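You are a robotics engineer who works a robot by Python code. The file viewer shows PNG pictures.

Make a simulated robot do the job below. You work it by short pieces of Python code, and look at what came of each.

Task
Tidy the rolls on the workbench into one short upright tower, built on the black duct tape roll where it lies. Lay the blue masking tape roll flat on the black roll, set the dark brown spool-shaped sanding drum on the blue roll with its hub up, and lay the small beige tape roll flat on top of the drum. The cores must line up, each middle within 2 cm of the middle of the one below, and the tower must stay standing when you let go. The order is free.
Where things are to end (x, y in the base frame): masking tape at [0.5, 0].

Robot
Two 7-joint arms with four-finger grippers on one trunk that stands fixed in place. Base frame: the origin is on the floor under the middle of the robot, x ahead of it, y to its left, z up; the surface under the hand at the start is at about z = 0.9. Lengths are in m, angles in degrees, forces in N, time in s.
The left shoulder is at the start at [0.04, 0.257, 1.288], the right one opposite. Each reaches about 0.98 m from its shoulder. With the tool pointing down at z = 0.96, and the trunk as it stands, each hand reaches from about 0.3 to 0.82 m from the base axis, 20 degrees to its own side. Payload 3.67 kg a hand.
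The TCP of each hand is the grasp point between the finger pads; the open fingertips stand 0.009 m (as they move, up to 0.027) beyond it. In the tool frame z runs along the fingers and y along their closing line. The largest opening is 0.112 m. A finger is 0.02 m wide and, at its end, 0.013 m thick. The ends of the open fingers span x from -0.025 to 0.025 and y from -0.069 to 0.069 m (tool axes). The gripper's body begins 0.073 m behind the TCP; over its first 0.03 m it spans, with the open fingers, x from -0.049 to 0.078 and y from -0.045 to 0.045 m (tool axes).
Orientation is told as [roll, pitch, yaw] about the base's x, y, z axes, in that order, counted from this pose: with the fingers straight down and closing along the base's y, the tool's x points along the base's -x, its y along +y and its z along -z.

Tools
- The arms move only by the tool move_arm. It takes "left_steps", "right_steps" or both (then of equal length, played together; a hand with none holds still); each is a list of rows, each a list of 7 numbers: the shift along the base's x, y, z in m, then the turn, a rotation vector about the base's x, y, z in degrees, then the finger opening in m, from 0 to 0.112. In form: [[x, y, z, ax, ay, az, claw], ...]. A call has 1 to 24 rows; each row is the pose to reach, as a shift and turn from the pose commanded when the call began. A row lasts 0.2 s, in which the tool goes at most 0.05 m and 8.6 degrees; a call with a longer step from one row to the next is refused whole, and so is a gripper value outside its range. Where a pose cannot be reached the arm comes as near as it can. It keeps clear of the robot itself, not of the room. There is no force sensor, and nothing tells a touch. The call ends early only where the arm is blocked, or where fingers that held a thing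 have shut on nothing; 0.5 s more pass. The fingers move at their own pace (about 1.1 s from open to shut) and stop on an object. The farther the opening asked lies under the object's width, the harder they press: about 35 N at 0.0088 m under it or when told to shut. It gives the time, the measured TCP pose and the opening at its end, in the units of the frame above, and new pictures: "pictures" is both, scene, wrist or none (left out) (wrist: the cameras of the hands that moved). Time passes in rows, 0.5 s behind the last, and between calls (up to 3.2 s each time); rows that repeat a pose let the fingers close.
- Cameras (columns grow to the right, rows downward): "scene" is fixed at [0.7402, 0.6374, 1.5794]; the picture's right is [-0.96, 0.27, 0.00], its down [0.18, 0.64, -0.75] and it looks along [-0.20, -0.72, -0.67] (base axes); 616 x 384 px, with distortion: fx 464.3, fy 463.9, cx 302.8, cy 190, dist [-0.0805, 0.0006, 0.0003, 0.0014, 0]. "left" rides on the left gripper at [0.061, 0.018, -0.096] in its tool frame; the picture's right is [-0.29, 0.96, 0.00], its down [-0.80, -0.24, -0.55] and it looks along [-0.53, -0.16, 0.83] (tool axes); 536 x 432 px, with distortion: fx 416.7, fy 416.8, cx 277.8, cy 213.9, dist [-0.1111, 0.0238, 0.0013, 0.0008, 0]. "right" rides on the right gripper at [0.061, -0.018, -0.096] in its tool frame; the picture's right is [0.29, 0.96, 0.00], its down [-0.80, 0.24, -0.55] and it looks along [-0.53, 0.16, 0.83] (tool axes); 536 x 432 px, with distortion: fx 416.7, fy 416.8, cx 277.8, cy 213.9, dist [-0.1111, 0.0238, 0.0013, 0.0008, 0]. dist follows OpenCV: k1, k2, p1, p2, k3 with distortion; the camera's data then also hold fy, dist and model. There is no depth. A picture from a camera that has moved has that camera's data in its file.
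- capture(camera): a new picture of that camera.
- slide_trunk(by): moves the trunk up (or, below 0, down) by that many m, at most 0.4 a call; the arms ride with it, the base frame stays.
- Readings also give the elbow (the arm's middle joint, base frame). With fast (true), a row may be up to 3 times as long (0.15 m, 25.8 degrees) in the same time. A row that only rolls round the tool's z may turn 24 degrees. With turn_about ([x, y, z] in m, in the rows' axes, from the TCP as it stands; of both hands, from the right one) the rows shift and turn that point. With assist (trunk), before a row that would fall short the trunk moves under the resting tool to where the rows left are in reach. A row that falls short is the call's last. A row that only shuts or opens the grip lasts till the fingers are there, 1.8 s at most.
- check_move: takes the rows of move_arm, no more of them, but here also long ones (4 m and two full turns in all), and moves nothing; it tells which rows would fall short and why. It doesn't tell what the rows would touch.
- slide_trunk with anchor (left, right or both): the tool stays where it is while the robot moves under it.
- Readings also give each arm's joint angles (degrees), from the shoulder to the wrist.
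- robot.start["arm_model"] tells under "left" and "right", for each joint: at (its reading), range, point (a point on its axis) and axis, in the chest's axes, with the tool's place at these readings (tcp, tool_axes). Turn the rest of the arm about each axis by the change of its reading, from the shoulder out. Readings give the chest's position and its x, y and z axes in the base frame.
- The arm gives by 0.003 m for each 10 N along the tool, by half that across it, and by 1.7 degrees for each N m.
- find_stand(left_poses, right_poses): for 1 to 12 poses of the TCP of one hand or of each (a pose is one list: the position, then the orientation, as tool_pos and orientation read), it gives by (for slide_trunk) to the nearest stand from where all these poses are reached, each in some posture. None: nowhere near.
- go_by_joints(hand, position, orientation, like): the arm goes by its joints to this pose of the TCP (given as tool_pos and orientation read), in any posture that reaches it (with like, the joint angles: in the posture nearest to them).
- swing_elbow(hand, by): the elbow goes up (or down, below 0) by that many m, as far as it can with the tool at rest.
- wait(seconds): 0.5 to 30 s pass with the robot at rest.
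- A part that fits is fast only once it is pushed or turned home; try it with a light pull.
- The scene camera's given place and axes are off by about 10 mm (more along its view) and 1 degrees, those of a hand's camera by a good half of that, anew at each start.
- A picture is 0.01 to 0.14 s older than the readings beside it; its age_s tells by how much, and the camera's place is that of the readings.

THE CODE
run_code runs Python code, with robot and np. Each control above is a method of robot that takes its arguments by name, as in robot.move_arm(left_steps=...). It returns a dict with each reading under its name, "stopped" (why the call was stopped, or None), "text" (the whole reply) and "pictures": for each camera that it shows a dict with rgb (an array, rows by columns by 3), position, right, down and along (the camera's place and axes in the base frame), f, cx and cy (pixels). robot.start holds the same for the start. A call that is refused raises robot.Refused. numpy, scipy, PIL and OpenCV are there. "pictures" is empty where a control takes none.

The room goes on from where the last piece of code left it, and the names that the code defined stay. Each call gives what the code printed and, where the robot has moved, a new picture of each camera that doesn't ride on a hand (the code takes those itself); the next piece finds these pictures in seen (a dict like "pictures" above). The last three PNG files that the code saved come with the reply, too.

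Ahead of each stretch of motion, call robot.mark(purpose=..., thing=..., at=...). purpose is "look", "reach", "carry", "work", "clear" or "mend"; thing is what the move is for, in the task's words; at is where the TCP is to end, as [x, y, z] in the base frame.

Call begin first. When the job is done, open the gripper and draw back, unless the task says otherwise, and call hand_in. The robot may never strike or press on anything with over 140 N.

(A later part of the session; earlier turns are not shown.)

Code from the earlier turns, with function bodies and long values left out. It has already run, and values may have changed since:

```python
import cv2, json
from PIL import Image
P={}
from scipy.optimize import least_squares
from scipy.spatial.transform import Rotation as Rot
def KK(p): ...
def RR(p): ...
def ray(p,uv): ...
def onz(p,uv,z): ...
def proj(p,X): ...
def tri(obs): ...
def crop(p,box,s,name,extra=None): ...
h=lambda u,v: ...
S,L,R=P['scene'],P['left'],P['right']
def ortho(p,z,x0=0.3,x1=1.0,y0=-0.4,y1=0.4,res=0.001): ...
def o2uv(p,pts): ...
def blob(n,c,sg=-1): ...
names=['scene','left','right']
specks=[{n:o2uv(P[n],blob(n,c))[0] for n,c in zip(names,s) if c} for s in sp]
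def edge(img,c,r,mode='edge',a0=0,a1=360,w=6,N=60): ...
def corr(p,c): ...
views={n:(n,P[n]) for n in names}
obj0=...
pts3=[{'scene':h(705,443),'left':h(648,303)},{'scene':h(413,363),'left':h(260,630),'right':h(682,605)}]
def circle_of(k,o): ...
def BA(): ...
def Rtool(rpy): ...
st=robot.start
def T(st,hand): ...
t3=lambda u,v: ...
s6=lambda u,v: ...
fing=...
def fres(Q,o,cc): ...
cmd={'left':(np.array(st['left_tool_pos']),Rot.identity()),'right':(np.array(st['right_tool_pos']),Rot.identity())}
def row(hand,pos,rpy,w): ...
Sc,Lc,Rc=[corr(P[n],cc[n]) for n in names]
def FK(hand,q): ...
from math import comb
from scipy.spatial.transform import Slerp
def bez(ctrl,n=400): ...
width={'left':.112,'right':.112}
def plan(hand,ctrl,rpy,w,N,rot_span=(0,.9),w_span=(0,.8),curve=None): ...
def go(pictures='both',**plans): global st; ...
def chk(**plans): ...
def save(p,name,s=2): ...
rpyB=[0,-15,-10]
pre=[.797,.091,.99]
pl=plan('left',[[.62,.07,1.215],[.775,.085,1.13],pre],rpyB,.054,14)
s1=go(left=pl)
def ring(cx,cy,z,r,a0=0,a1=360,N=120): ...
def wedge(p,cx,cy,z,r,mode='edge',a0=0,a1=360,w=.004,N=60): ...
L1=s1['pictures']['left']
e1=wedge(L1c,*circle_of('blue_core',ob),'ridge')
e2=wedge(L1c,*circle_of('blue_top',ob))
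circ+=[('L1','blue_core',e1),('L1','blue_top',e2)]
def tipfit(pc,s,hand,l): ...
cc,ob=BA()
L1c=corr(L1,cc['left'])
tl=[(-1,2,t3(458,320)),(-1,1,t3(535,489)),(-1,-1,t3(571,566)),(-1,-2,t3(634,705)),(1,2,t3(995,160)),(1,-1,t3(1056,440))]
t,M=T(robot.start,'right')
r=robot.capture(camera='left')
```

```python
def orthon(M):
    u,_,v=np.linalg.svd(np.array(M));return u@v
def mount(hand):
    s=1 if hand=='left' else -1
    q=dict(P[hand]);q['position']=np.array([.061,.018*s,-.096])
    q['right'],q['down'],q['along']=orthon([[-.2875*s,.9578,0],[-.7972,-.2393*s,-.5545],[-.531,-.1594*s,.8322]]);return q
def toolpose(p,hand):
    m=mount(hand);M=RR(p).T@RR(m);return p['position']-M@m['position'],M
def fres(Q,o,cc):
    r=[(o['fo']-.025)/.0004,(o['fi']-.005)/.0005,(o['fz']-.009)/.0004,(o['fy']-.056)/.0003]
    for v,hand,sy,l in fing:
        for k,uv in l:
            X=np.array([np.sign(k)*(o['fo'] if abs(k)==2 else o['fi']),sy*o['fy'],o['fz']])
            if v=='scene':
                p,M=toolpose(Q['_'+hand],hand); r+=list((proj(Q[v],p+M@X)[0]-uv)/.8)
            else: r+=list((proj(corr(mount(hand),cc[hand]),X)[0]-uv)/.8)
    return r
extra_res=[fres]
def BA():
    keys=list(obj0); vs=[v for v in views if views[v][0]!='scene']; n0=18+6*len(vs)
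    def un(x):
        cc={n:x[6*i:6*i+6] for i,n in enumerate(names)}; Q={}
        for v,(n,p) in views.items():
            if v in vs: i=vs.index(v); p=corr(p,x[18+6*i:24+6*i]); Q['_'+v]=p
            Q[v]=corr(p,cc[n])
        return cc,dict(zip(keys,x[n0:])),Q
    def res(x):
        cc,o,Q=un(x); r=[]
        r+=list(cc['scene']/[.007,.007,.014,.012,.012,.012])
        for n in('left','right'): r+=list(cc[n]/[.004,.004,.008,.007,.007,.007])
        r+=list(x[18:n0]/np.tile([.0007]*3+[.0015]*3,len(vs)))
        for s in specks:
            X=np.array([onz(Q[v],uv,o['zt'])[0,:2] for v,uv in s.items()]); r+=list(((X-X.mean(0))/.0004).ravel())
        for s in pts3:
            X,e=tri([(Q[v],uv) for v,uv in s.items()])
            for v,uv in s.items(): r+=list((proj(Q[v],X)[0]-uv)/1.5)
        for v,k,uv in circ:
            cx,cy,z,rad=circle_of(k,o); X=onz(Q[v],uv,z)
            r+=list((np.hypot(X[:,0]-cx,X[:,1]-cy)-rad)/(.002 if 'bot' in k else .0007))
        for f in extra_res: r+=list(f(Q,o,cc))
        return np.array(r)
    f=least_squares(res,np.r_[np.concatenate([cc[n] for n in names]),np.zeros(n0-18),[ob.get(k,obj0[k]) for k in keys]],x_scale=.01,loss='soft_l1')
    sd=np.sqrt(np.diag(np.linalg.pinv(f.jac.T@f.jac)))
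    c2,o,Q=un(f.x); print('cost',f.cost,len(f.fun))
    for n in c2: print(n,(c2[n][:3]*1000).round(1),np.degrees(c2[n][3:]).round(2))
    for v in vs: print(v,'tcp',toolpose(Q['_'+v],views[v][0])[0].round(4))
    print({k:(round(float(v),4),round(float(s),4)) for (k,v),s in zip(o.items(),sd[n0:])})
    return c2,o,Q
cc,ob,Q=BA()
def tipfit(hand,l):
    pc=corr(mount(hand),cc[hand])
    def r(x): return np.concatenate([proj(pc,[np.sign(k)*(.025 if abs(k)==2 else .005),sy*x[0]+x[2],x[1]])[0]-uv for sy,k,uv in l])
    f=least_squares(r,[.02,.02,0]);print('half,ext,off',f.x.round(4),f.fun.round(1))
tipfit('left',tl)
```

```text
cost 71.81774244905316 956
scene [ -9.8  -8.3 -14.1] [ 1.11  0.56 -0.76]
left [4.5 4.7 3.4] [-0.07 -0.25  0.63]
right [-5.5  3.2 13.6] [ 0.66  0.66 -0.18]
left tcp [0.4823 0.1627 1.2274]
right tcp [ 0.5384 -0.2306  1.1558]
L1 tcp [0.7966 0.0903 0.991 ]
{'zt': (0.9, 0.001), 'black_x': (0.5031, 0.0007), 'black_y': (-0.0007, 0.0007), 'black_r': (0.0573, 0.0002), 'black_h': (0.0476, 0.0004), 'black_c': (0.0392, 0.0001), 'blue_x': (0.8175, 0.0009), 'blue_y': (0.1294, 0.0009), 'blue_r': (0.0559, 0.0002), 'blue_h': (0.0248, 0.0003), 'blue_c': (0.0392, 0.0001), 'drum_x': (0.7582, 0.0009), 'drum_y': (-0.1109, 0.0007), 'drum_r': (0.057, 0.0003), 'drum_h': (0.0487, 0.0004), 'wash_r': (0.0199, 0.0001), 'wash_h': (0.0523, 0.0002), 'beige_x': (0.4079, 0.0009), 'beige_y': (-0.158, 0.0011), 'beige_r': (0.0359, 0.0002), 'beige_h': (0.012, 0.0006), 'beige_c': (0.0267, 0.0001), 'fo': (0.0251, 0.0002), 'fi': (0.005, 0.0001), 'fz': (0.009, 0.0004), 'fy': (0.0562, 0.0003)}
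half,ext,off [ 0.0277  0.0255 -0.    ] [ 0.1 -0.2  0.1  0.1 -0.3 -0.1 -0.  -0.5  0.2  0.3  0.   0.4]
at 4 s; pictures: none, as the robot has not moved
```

```python
M=Rtool(rpyB);ty=M[:,1];fw=np.array([ty[1],-ty[0],0])
blue=np.array([ob['blue_x'],ob['blue_y'],.900])
gB=blue-.0413*ty+.003*fw+[0,0,.009]-.027*M[:,2];print(gB)
pl=plan('left',[gB+[-.001,0,.03],gB],None,.054,5)+[(gB,cmd['left'][1],.016)]
chk(left=pl)
robot.mark(purpose='reach',thing='blue masking tape roll',at=gB.tolist())
s2=go(left=pl)
save(s2['pictures']['left'],'a.png',2);crop(s2['pictures']['scene'],(140,170,290,340),6,'b.png');
```

```text
[0.80644861 0.08945234 0.93508   ]
every row is in reach
stopped None
clock: 5.8
left_tool_pos: [0.8054, 0.0897, 0.9367]
left_orientation: [0.1, -14.9, -10.0]
left_grip_width: 0.0281
left_joint angles: [78.8, 7.9, -88.3, 37.9, 77.3, -67.2, 21.9]
left_elbow: [0.3854, 0.2736, 1.2187]
right_tool_pos: [0.5379, -0.2325, 1.1551]
right_orientation: [0.2, 0.1, 0.0]
right_grip_width: 0.1121
right_joint angles: [91.9, 54.6, -79.6, 107.0, -85.5, 101.0, -127.0]
right_elbow: [0.2713, -0.5228, 1.3013]
left joints allow a turn about the tool's z of: [190.0, -150.0]
trunk travel left (down, up): [-0.409, 0.105]
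chest position: [0.0073, -0.0018, 1.2854]
chest axes: [[1.0, 0.0, -0.0055], [0.0, 1.0, 0.0011], [0.0055, -0.0011, 1.0]]
at 6 s; pictures: scene, a.png, b.png
```

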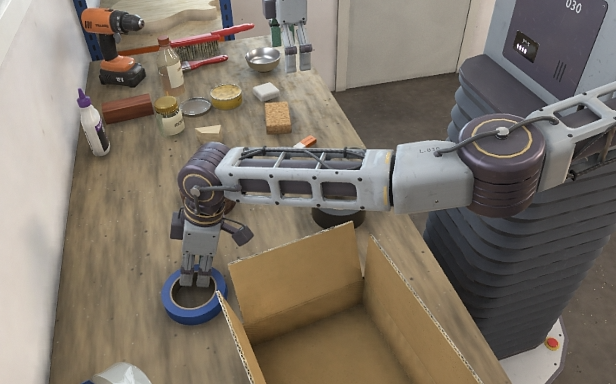

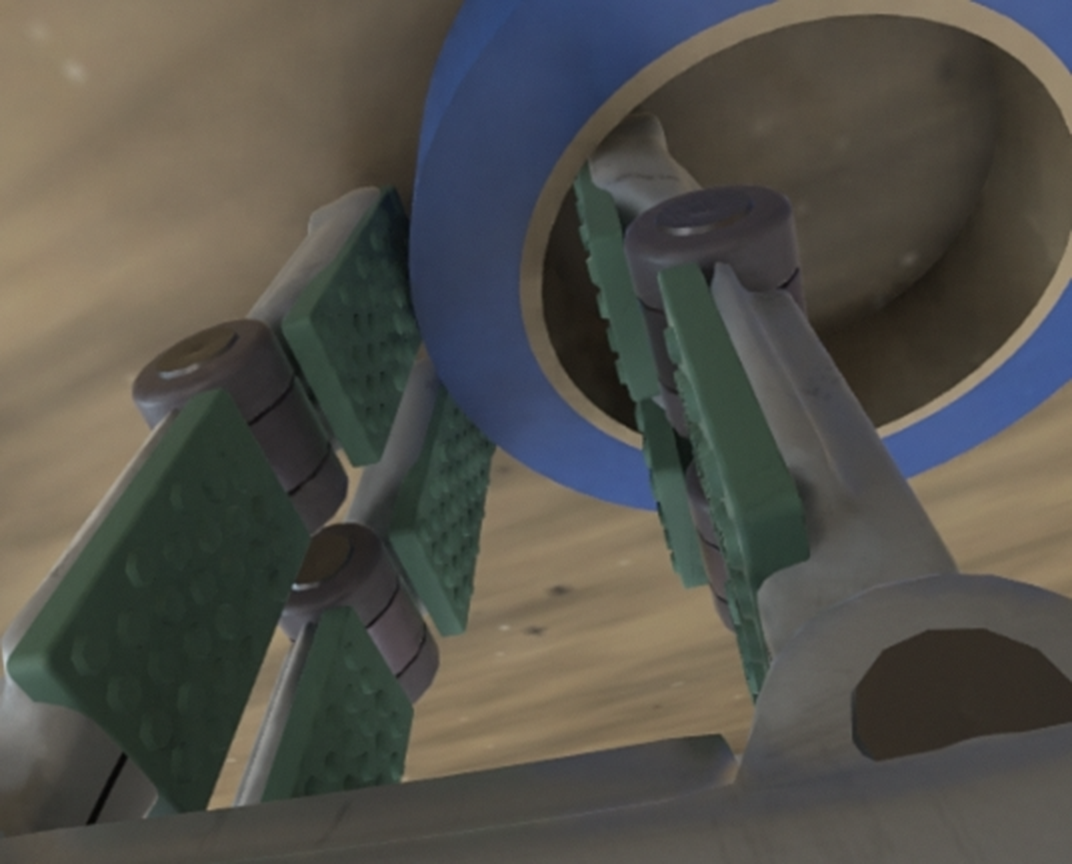

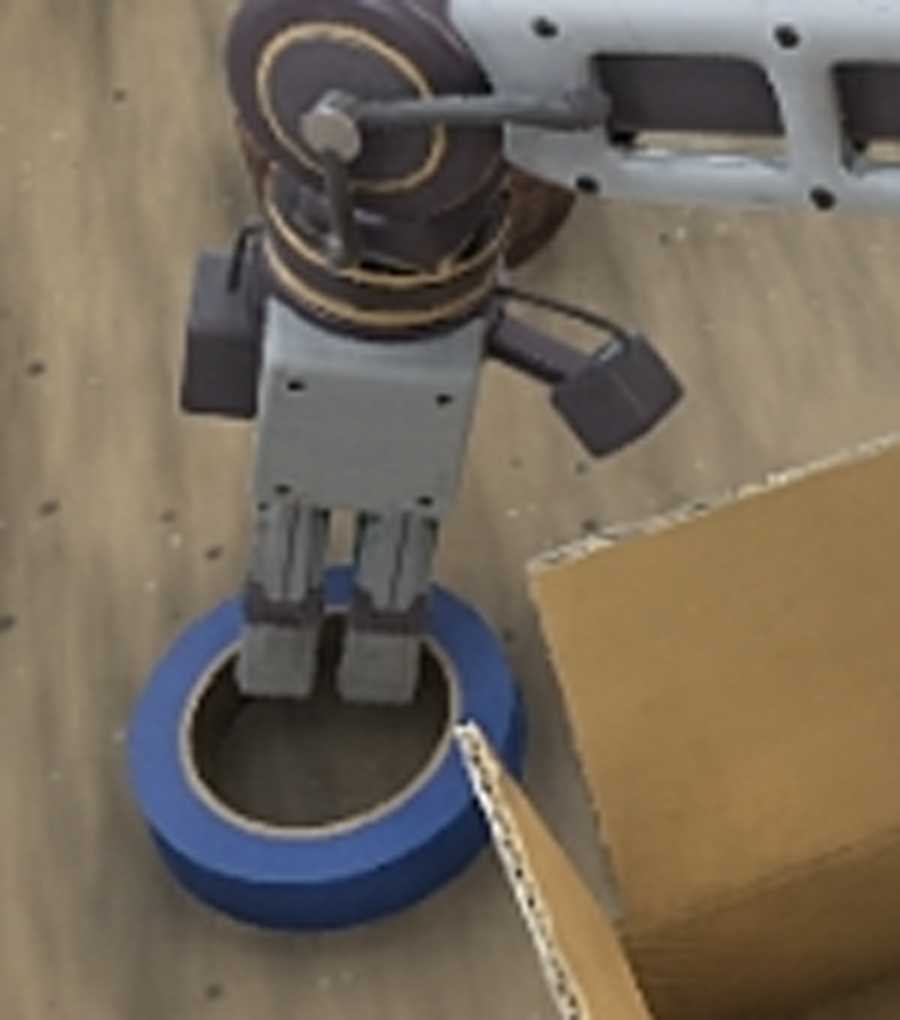

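```python
black=np.array([ob['black_x'],ob['black_y'],.900])
pB=gB+black-blue+[0,0,ob['black_h']]
pl=plan('left',[gB+[-.005,-.002,.11],pB+[.05,.01,.11],pB+[0,0,.022]],None,.016,15)
chk(left=pl)
robot.mark(purpose='carry',thing='blue masking tape roll',at=pB.tolist())
s3=go(left=pl)
save(s3['pictures']['left'],'a.png',2);crop(s3['pictures']['scene'],(280,110,410,250),7,'b.png');
```

```text
every row is in reach
stopped None
clock: 9.9
left_tool_pos: [0.4899, -0.0401, 1.0055]
left_orientation: [0.1, -14.9, -10.0]
left_grip_width: 0.0281
left_joint angles: [84.8, 23.4, -94.0, 109.9, 68.6, -82.7, 78.3]
left_elbow: [0.3749, 0.366, 1.2544]
right_tool_pos: [0.5379, -0.2324, 1.1552]
right_orientation: [0.2, 0.1, 0.0]
right_grip_width: 0.1121
right_joint angles: [91.9, 54.5, -79.6, 106.8, -85.5, 101.0, -127.1]
right_elbow: [0.2686, -0.5249, 1.3018]
left joints allow a turn about the tool's z of: [250.0, -120.0]
trunk travel left (down, up): [-0.409, 0.105]
chest position: [0.006, -0.0016, 1.2851]
chest axes: [[1.0, 0.0, -0.0048], [0.0, 1.0, 0.0011], [0.0048, -0.0011, 1.0]]
at 10 s; pictures: scene, a.png, b.png
```

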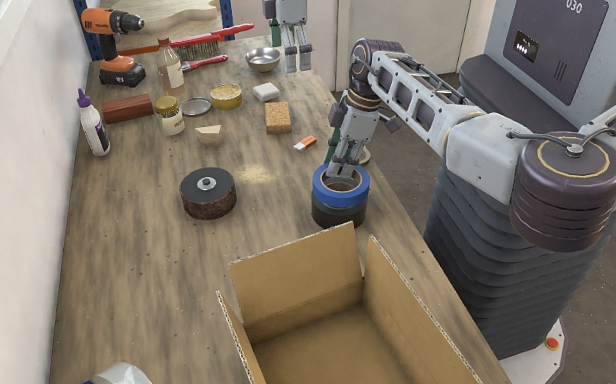

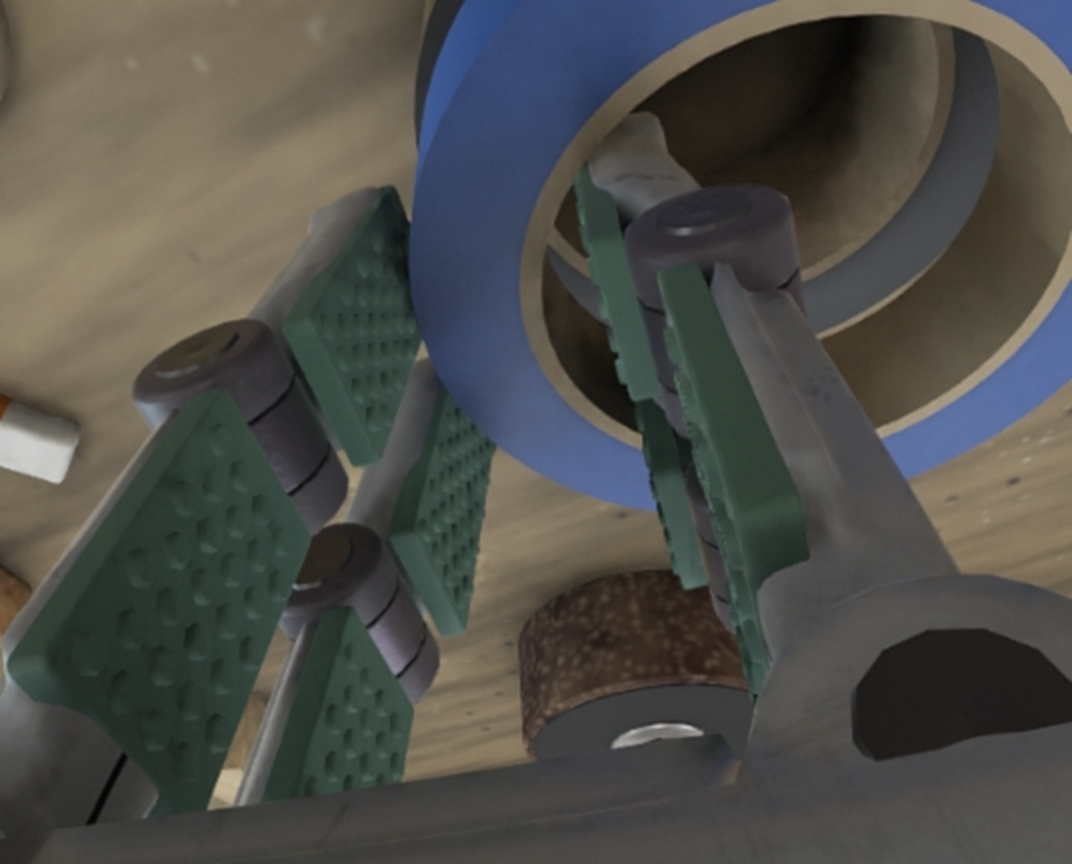

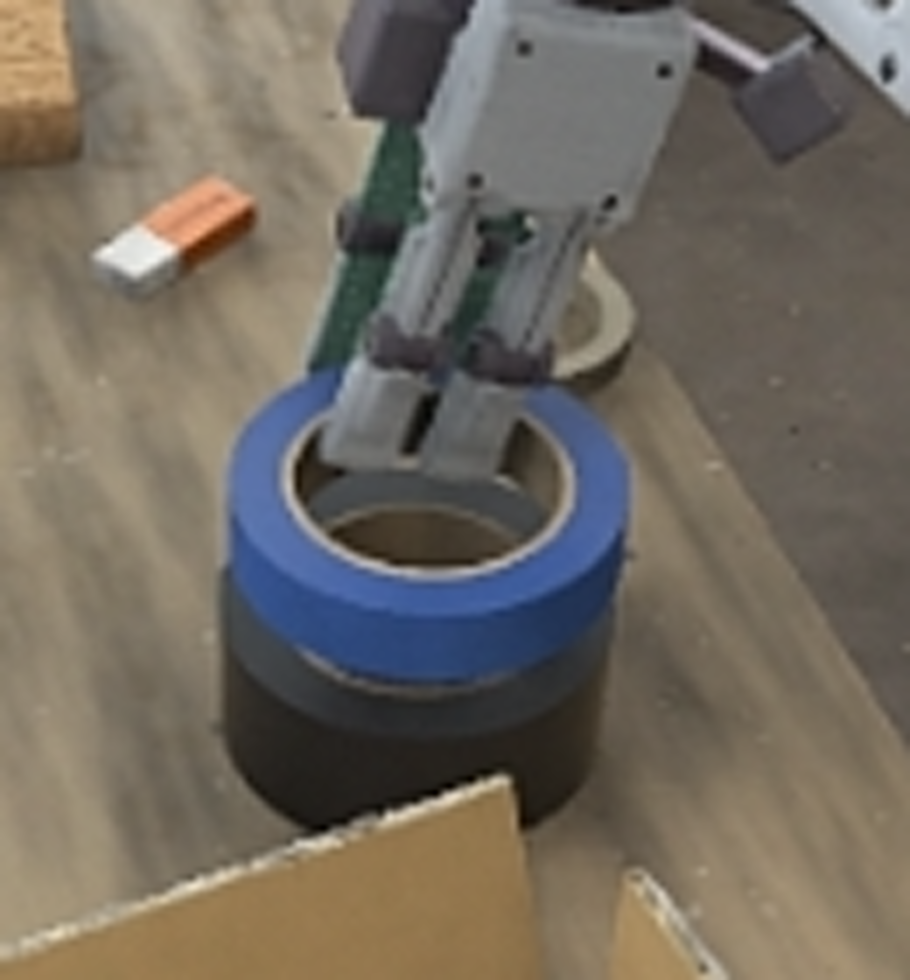

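```python
S3=corr(s3['pictures']['scene'],cc['scene']);L3=corr(s3['pictures']['left'],cc['left'])
zb=.9+ob['black_h']+.022+ob['blue_h']
wedge(S3,black[0],black[1],zb,.0392,'ridge');wedge(L3,black[0],black[1],zb,.0392,'ridge');
crop(L3,(0,0,536,432),2,'a.png',[proj(L3,ring(*circle_of('black_core',ob))),proj(L3,ring(*circle_of('black_top',ob)))]);
crop(L3,(250,270,400,400),7,'b.png');
```

```text
circle 0.5018 0.0008 r 0.0391 46
circle 0.501 0.0002 r 0.0392 28
at 10 s; pictures: a.png, b.png
```

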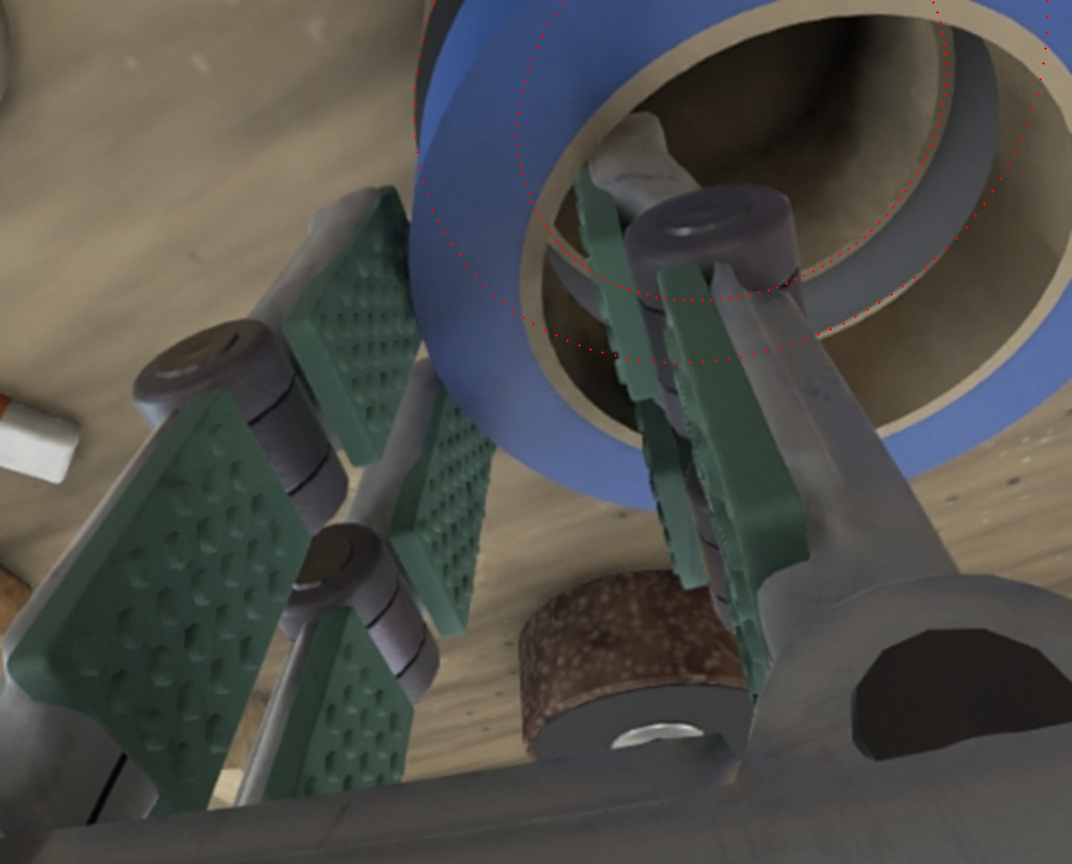

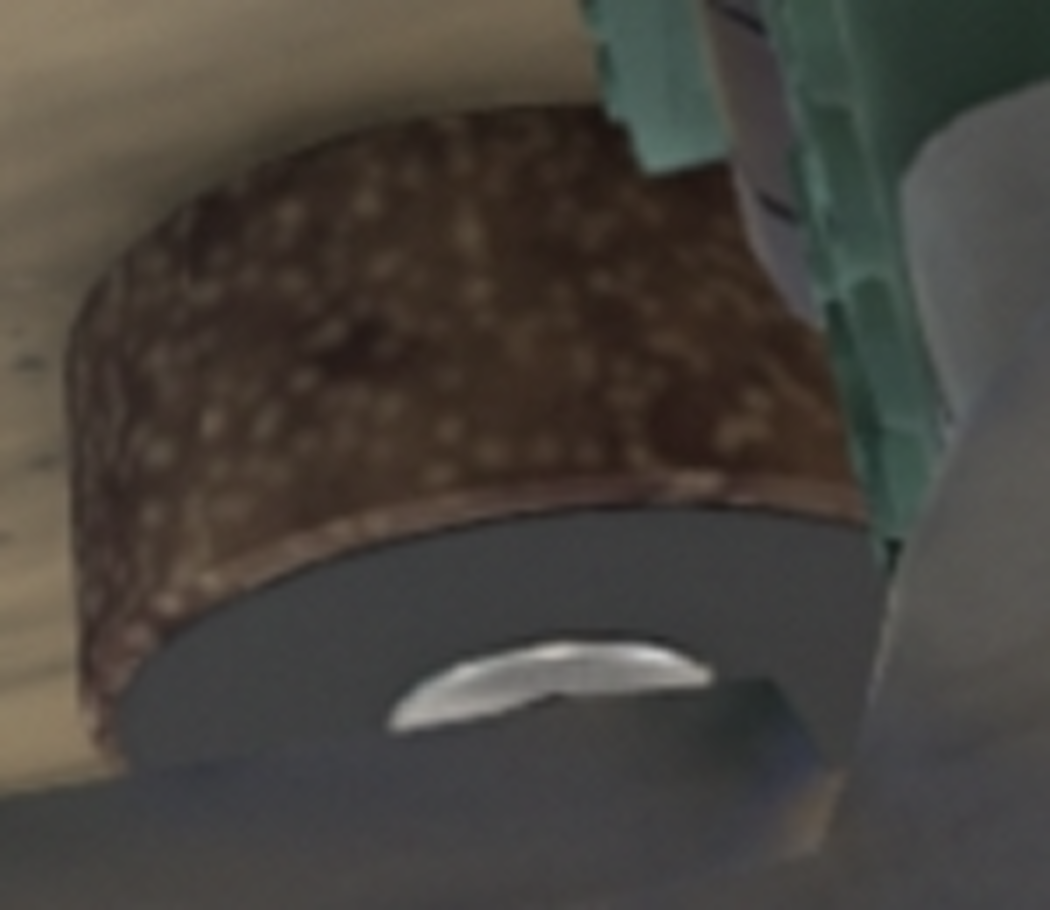

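```python
pB2=pB+[.001,-.001,-.0005]
robot.mark(purpose='carry',thing='blue masking tape roll',at=pB2.tolist())
s4=go(left=plan('left',[pB2],None,.016,4))
save(s4['pictures']['left'],'a.png',2)
park=[.42,.21,1.19]
pl0=[(pB2,cmd['left'][1],.054)];width['left']=.054
pl=pl0+plan('left',[pB2+[-.005,0,.1],pB2+[-.02,.02,.19],park],[0,0,-25],.054,12,rot_span=(.3,1))
chk(left=pl)
robot.mark(purpose='clear',thing='blue masking tape roll',at=park)
s5=go(left=pl)
save(s5['pictures']['left'],'b.png',2)
S5=corr(s5['pictures']['scene'],cc['scene'])
wedge(S5,black[0],black[1],.9+ob['black_h']+ob['blue_h'],.0392,'ridge')
# slip of the blue roll in the fingers during the carry, pad length
g=lambda s:cv2.cvtColor(s['pictures']['left']['rgb'],cv2.COLOR_RGB2LAB)[60:200,225:275,2].astype('f4')
print(cv2.findTransformECC(g(s2),g(s3),np.eye(2,3,dtype='f4'),cv2.MOTION_TRANSLATION))
pc=corr(mount('left'),cc['left']);d=ray(pc,[t3(275,535),t3(405,742)]);print(pc['position']+d*((-.0277-pc['position'][1])/d[:,1])[:,None])
```

```text
stopped None
clock: 11.0
left_tool_pos: [0.4917, -0.0423, 0.9844]
left_orientation: [0.1, -14.9, -10.0]
left_grip_width: 0.0281
left_joint angles: [83.1, 23.0, -95.2, 108.8, 66.5, -81.2, 78.3]
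left_elbow: [0.3734, 0.3656, 1.2453]
right_tool_pos: [0.5378, -0.2322, 1.1553]
right_orientation: [0.2, 0.1, 0.0]
right_grip_width: 0.1121
right_joint angles: [91.9, 54.5, -79.6, 106.8, -85.5, 101.0, -127.1]
right_elbow: [0.2686, -0.5249, 1.3018]
left joints allow a turn about the tool's z of: [250.0, -140.0]
trunk travel left (down, up): [-0.409, 0.105]
chest position: [0.0059, -0.0016, 1.2852]
chest axes: [[1.0, 0.0, -0.0048], [0.0, 1.0, 0.0011], [0.0048, -0.0011, 1.0]]
every row is in reach
stopped None
clock: 15.2
left_tool_pos: [0.4186, 0.2091, 1.1911]
left_orientation: [-0.1, 0.1, -25.1]
left_grip_width: 0.0537
left_joint angles: [93.8, 61.8, -74.2, 126.8, 103.2, -104.1, 41.8]
left_elbow: [0.2356, 0.5524, 1.3112]
right_tool_pos: [0.5387, -0.2314, 1.1549]
right_orientation: [0.1, 0.1, 0.0]
right_grip_width: 0.1121
right_joint angles: [91.8, 54.4, -79.7, 106.7, -85.6, 100.9, -127.2]
right_elbow: [0.2686, -0.5249, 1.3018]
left joints allow a turn about the tool's z of: [210.0, -130.0]
trunk travel left (down, up): [-0.409, 0.105]
chest position: [0.0045, -0.0001, 1.2867]
chest axes: [[1.0, 0.0, -0.0042], [0.0, 1.0, 0.0], [0.0042, 0.0, 1.0]]
circle 0.504 -0.0009 r 0.0391 55
(0.9416603019976812, array([[1.        , 0.        , 0.07336779],
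       [0.        , 1.        , 0.30268335]], dtype=float32))
[[ 0.0261876  -0.0277     -0.02187881]
 [ 0.00673948 -0.0277     -0.02096486]]
at 15 s; pictures: scene, a.png, b.png
```

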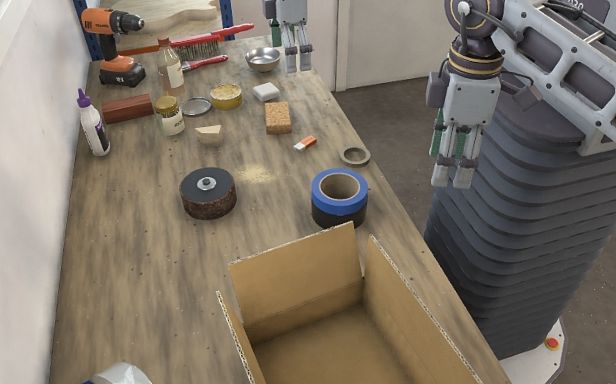

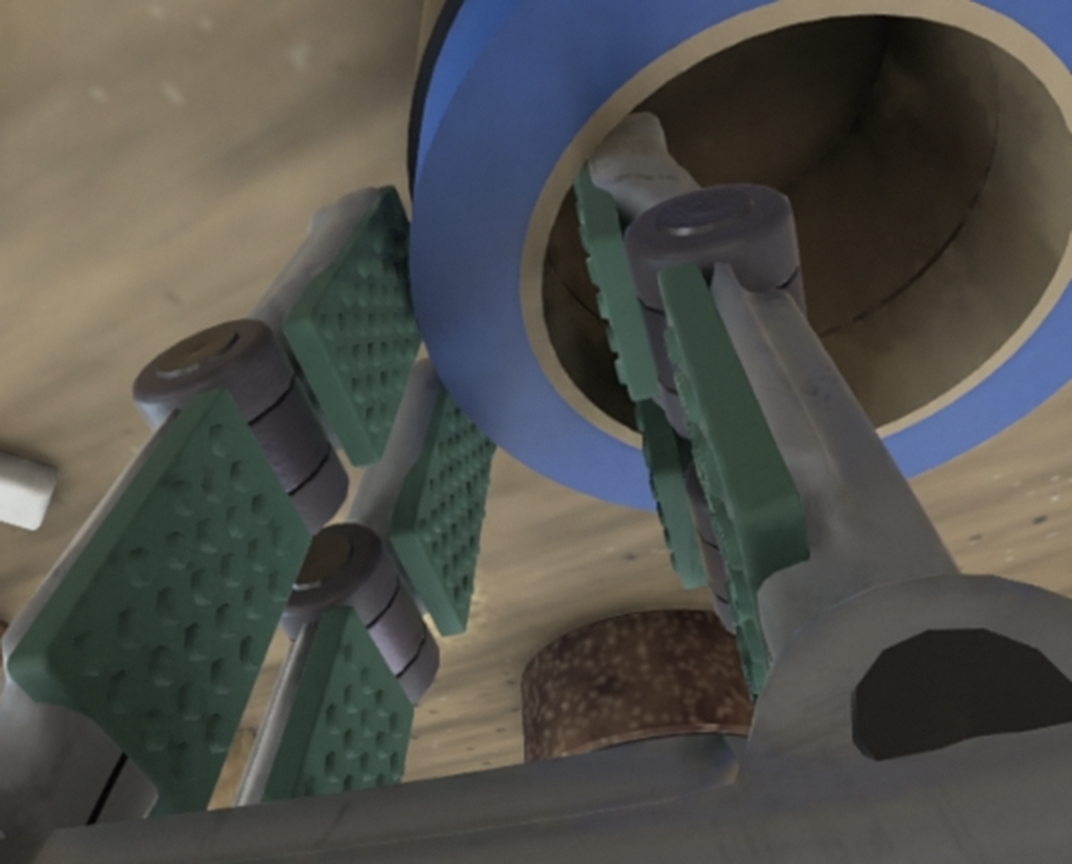

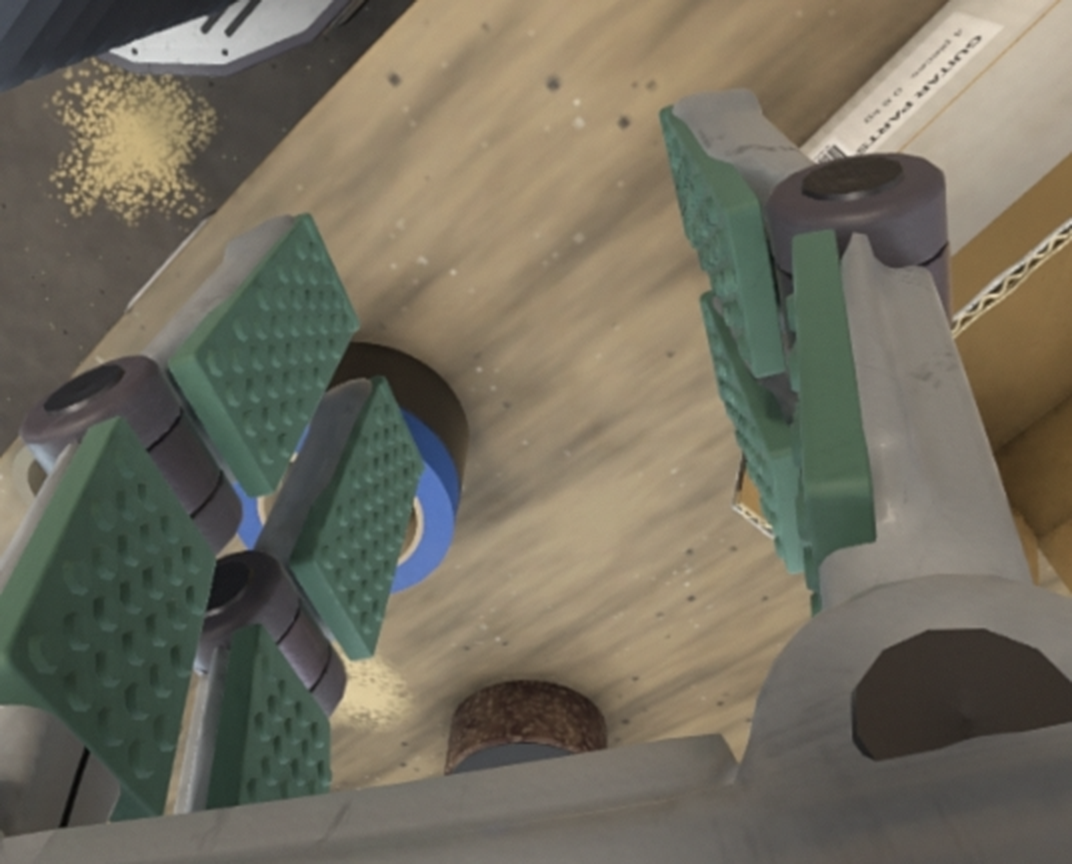

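```python
drum=np.array([ob['drum_x'],ob['drum_y'],.9])
pre=drum+[-.052,0,.078]
pl=plan('right',[[.62,-.16,1.14],pre+[-.02,0,.08],pre],[0,0,0],.112,10)
chk(right=pl)
robot.mark(purpose='reach',thing='dark brown sanding drum',at=(drum+[-.039,0,.02]).tolist())
s6=go(right=pl)
R6=corr(s6['pictures']['right'],cc['right'])
crop(R6,(0,0,536,432),3,'a.png',[proj(R6,ring(*circle_of(k,ob))) for k in('drum_top','drum_bot','washer')]);
```

```text
every row is in reach
stopped None
clock: 18.3
left_tool_pos: [0.4194, 0.2089, 1.1912]
left_orientation: [-0.2, 0.1, -25.1]
left_grip_width: 0.0537
left_joint angles: [93.8, 61.8, -74.1, 126.9, 103.2, -104.1, 41.8]
left_elbow: [0.2333, 0.5522, 1.3096]
right_tool_pos: [0.7057, -0.1117, 0.9812]
right_orientation: [0.1, 0.1, 0.0]
right_grip_width: 0.1121
right_joint angles: [81.5, 20.1, -87.2, 60.8, -97.0, 85.8, -139.3]
right_elbow: [0.3772, -0.3471, 1.2382]
right joints allow a turn about the tool's z of: [310.0, -30.0]
trunk travel left (down, up): [-0.409, 0.105]
chest position: [0.0066, 0.0007, 1.2877]
chest axes: [[1.0, 0.0, -0.0049], [0.0, 1.0, -0.0008], [0.0049, 0.0008, 1.0]]
at 18 s; pictures: scene, a.png
```

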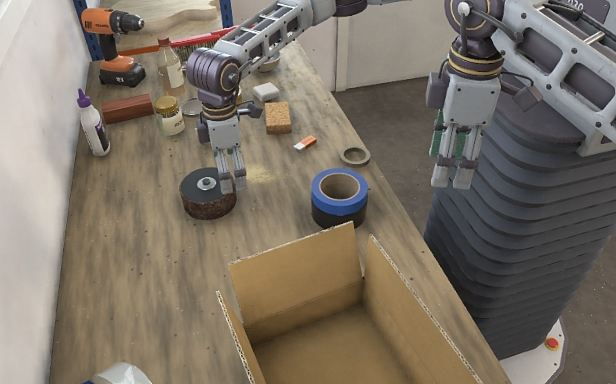

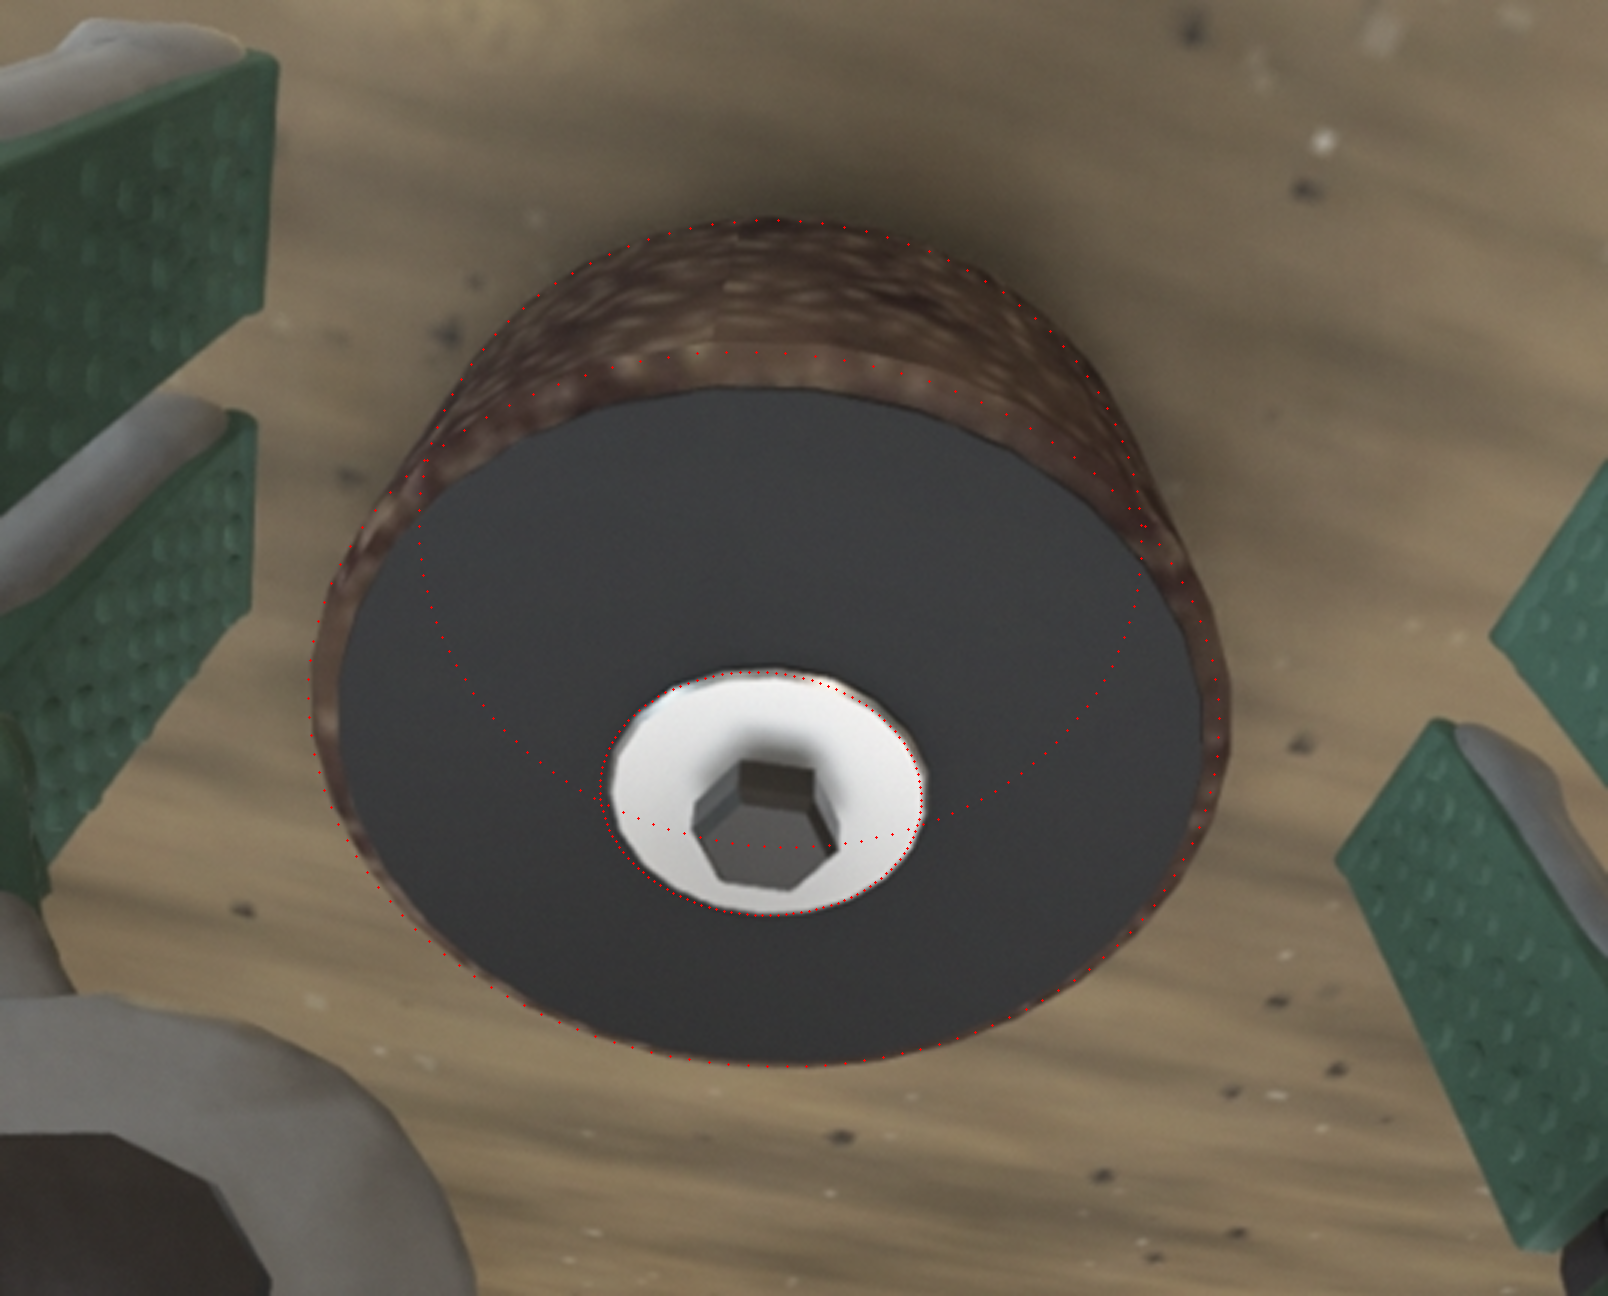

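```python
print('cmd',cmd['right'][0],'cam tcp',toolpose(s6['pictures']['right'],'right')[0],'read',s6['right_tool_pos'])
wedge(R6,*circle_of('washer',ob));wedge(R6,drum[0],drum[1],.95,.0535,w=.002);wedge(R6,drum[0],drum[1],.948,.0575,w=.0015,a0=-120,a1=130);
print(ob['zt'])
```

```text
cmd [ 0.70620457 -0.11089817  0.978     ] cam tcp [ 0.70586708 -0.10972321  0.98204289] read [0.7057, -0.1117, 0.9812]
circle 0.7581 -0.11 r 0.0193 46
circle 0.758 -0.11 r 0.0539 30
circle 0.7582 -0.11 r 0.0577 58
0.8999944914442807
at 18 s; pictures: none, as the robot has not moved
```

```python
p0=cmd['right'][0];gD=np.array([p0[0]+.013,p0[1]-.0003,.917])
pl=plan('right',[[p0[0],gD[1],.925],[p0[0]+.002,gD[1],.917],gD],None,.112,7)
robot.mark(purpose='reach',thing='dark brown sanding drum',at=(gD+[0,0,.003]).tolist())
s7=go(right=pl)
R7=corr(s7['pictures']['right'],cc['right']);print('cam tcp',toolpose(s7['pictures']['right'],'right')[0])
crop(R7,(0,0,536,432),3,'a.png',[proj(R7,ring(.7581,-.110,z,.0575)) for z in(.9,.948)]);crop(s7['pictures']['scene'],(160,120,290,240),7,'b.png');
```

```text
stopped None
clock: 20.1
left_tool_pos: [0.4195, 0.2092, 1.1912]
left_orientation: [-0.2, 0.1, -25.1]
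left_grip_width: 0.0537
left_joint angles: [93.8, 61.8, -74.1, 126.9, 103.2, -104.1, 41.8]
left_elbow: [0.2333, 0.5522, 1.3096]
right_tool_pos: [0.7168, -0.1116, 0.9199]
right_orientation: [0.1, 0.2, 0.0]
right_grip_width: 0.1121
right_joint angles: [77.4, 16.3, -88.7, 52.7, -98.3, 80.8, -143.0]
right_elbow: [0.3783, -0.3261, 1.2111]
right joints allow a turn about the tool's z of: [320.0, -20.0]
trunk travel left (down, up): [-0.409, 0.105]
chest position: [0.0068, 0.001, 1.2877]
chest axes: [[1.0, 0.0, -0.0051], [0.0, 1.0, -0.001], [0.0051, 0.001, 1.0]]
cam tcp [ 0.71724698 -0.1096725   0.92037054]
at 20 s; pictures: scene, a.png, b.png
```

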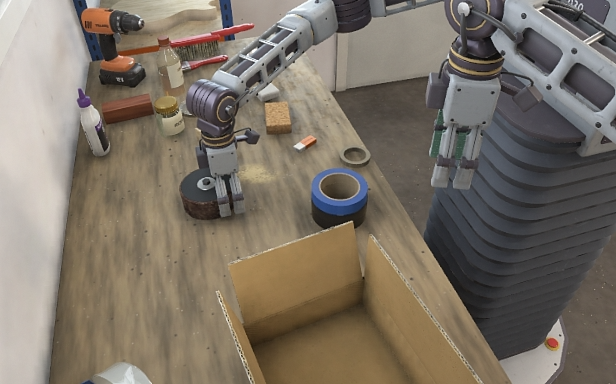

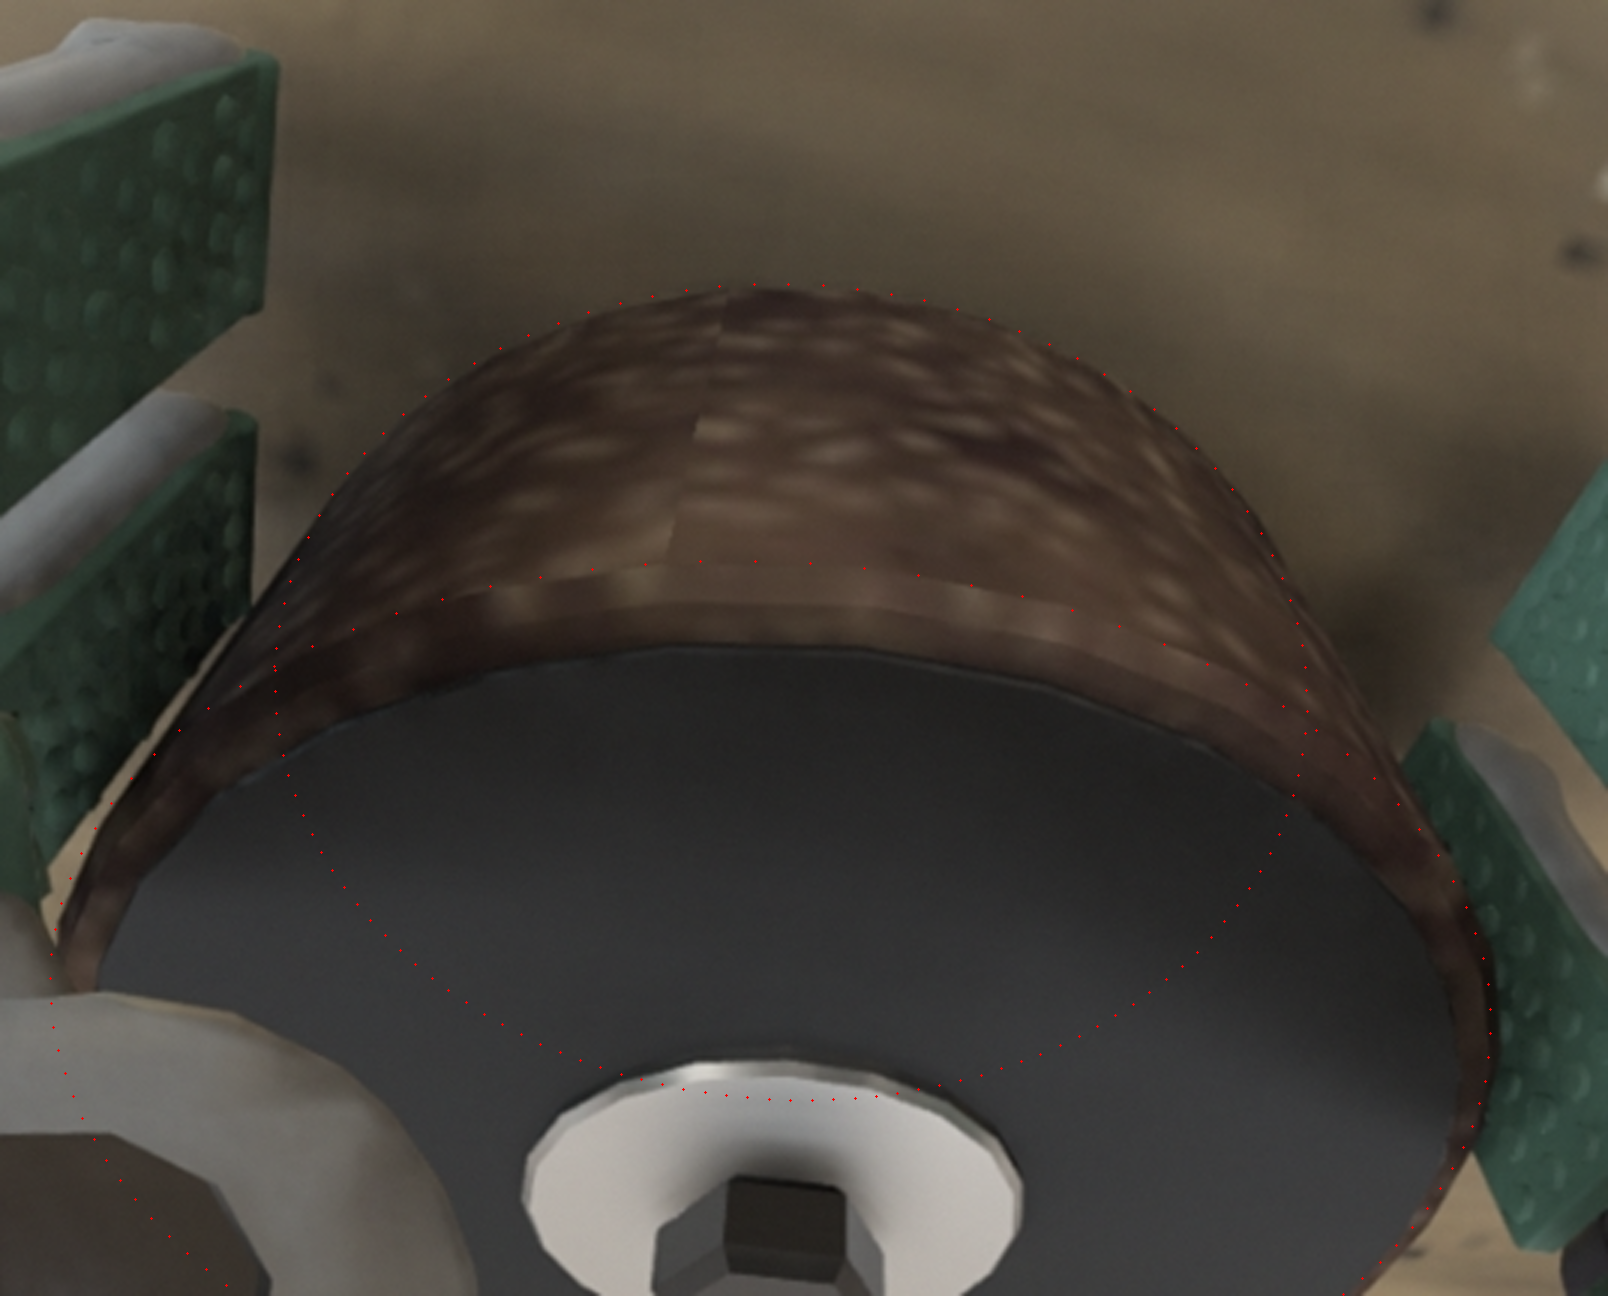

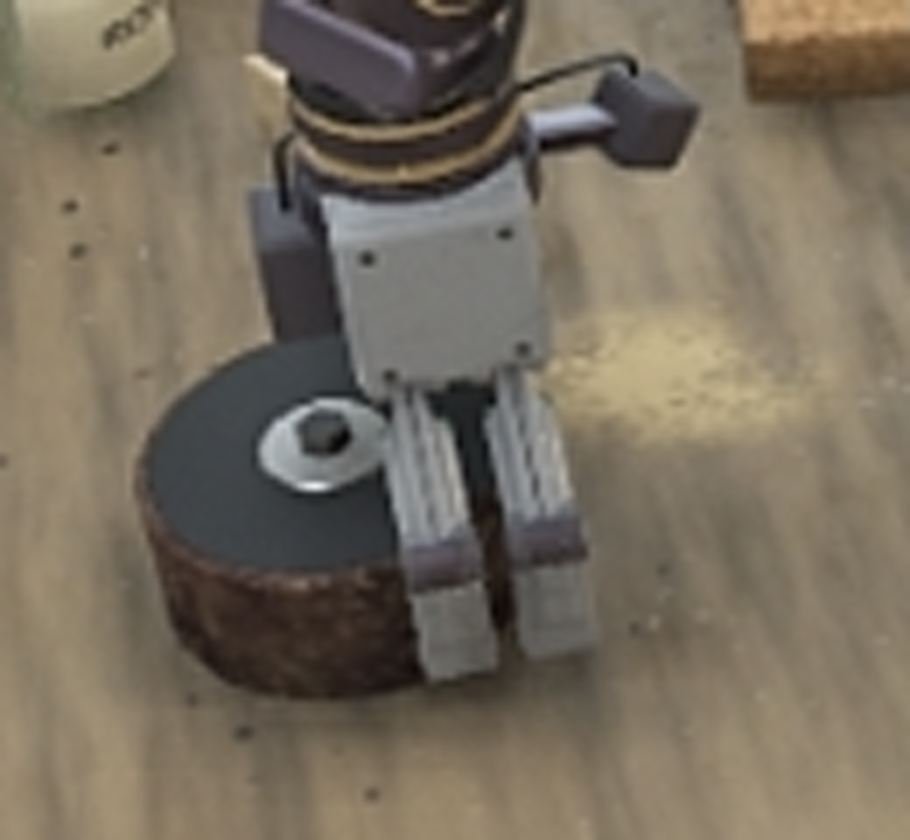

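```python
s8=go(right=[(gD,cmd['right'][1],.098)])
R8=corr(s8['pictures']['right'],cc['right']);print('cam tcp',toolpose(s8['pictures']['right'],'right')[0])
crop(R8,(0,0,536,432),2,'a.png',[proj(R7,ring(.7581,-.110,z,.0575)) for z in(.9,.948)]);
```

```text
stopped None
clock: 20.7
left_tool_pos: [0.4194, 0.2091, 1.1913]
left_orientation: [-0.2, 0.1, -25.1]
left_grip_width: 0.0537
left_joint angles: [93.8, 61.8, -74.1, 126.9, 103.2, -104.1, 41.8]
left_elbow: [0.2333, 0.5522, 1.3096]
right_tool_pos: [0.717, -0.1115, 0.9202]
right_orientation: [0.1, 0.2, -0.1]
right_grip_width: 0.1087
right_joint angles: [77.4, 16.1, -88.7, 52.5, -98.3, 80.8, -143.0]
right_elbow: [0.3781, -0.3237, 1.2146]
right joints allow a turn about the tool's z of: [320.0, -20.0]
trunk travel left (down, up): [-0.409, 0.105]
chest position: [0.0064, 0.0008, 1.2878]
chest axes: [[1.0, 0.0, -0.0048], [0.0, 1.0, -0.0009], [0.0048, 0.0009, 1.0]]
cam tcp [ 0.71749295 -0.10947238  0.92060493]
at 21 s; pictures: scene, a.png
```

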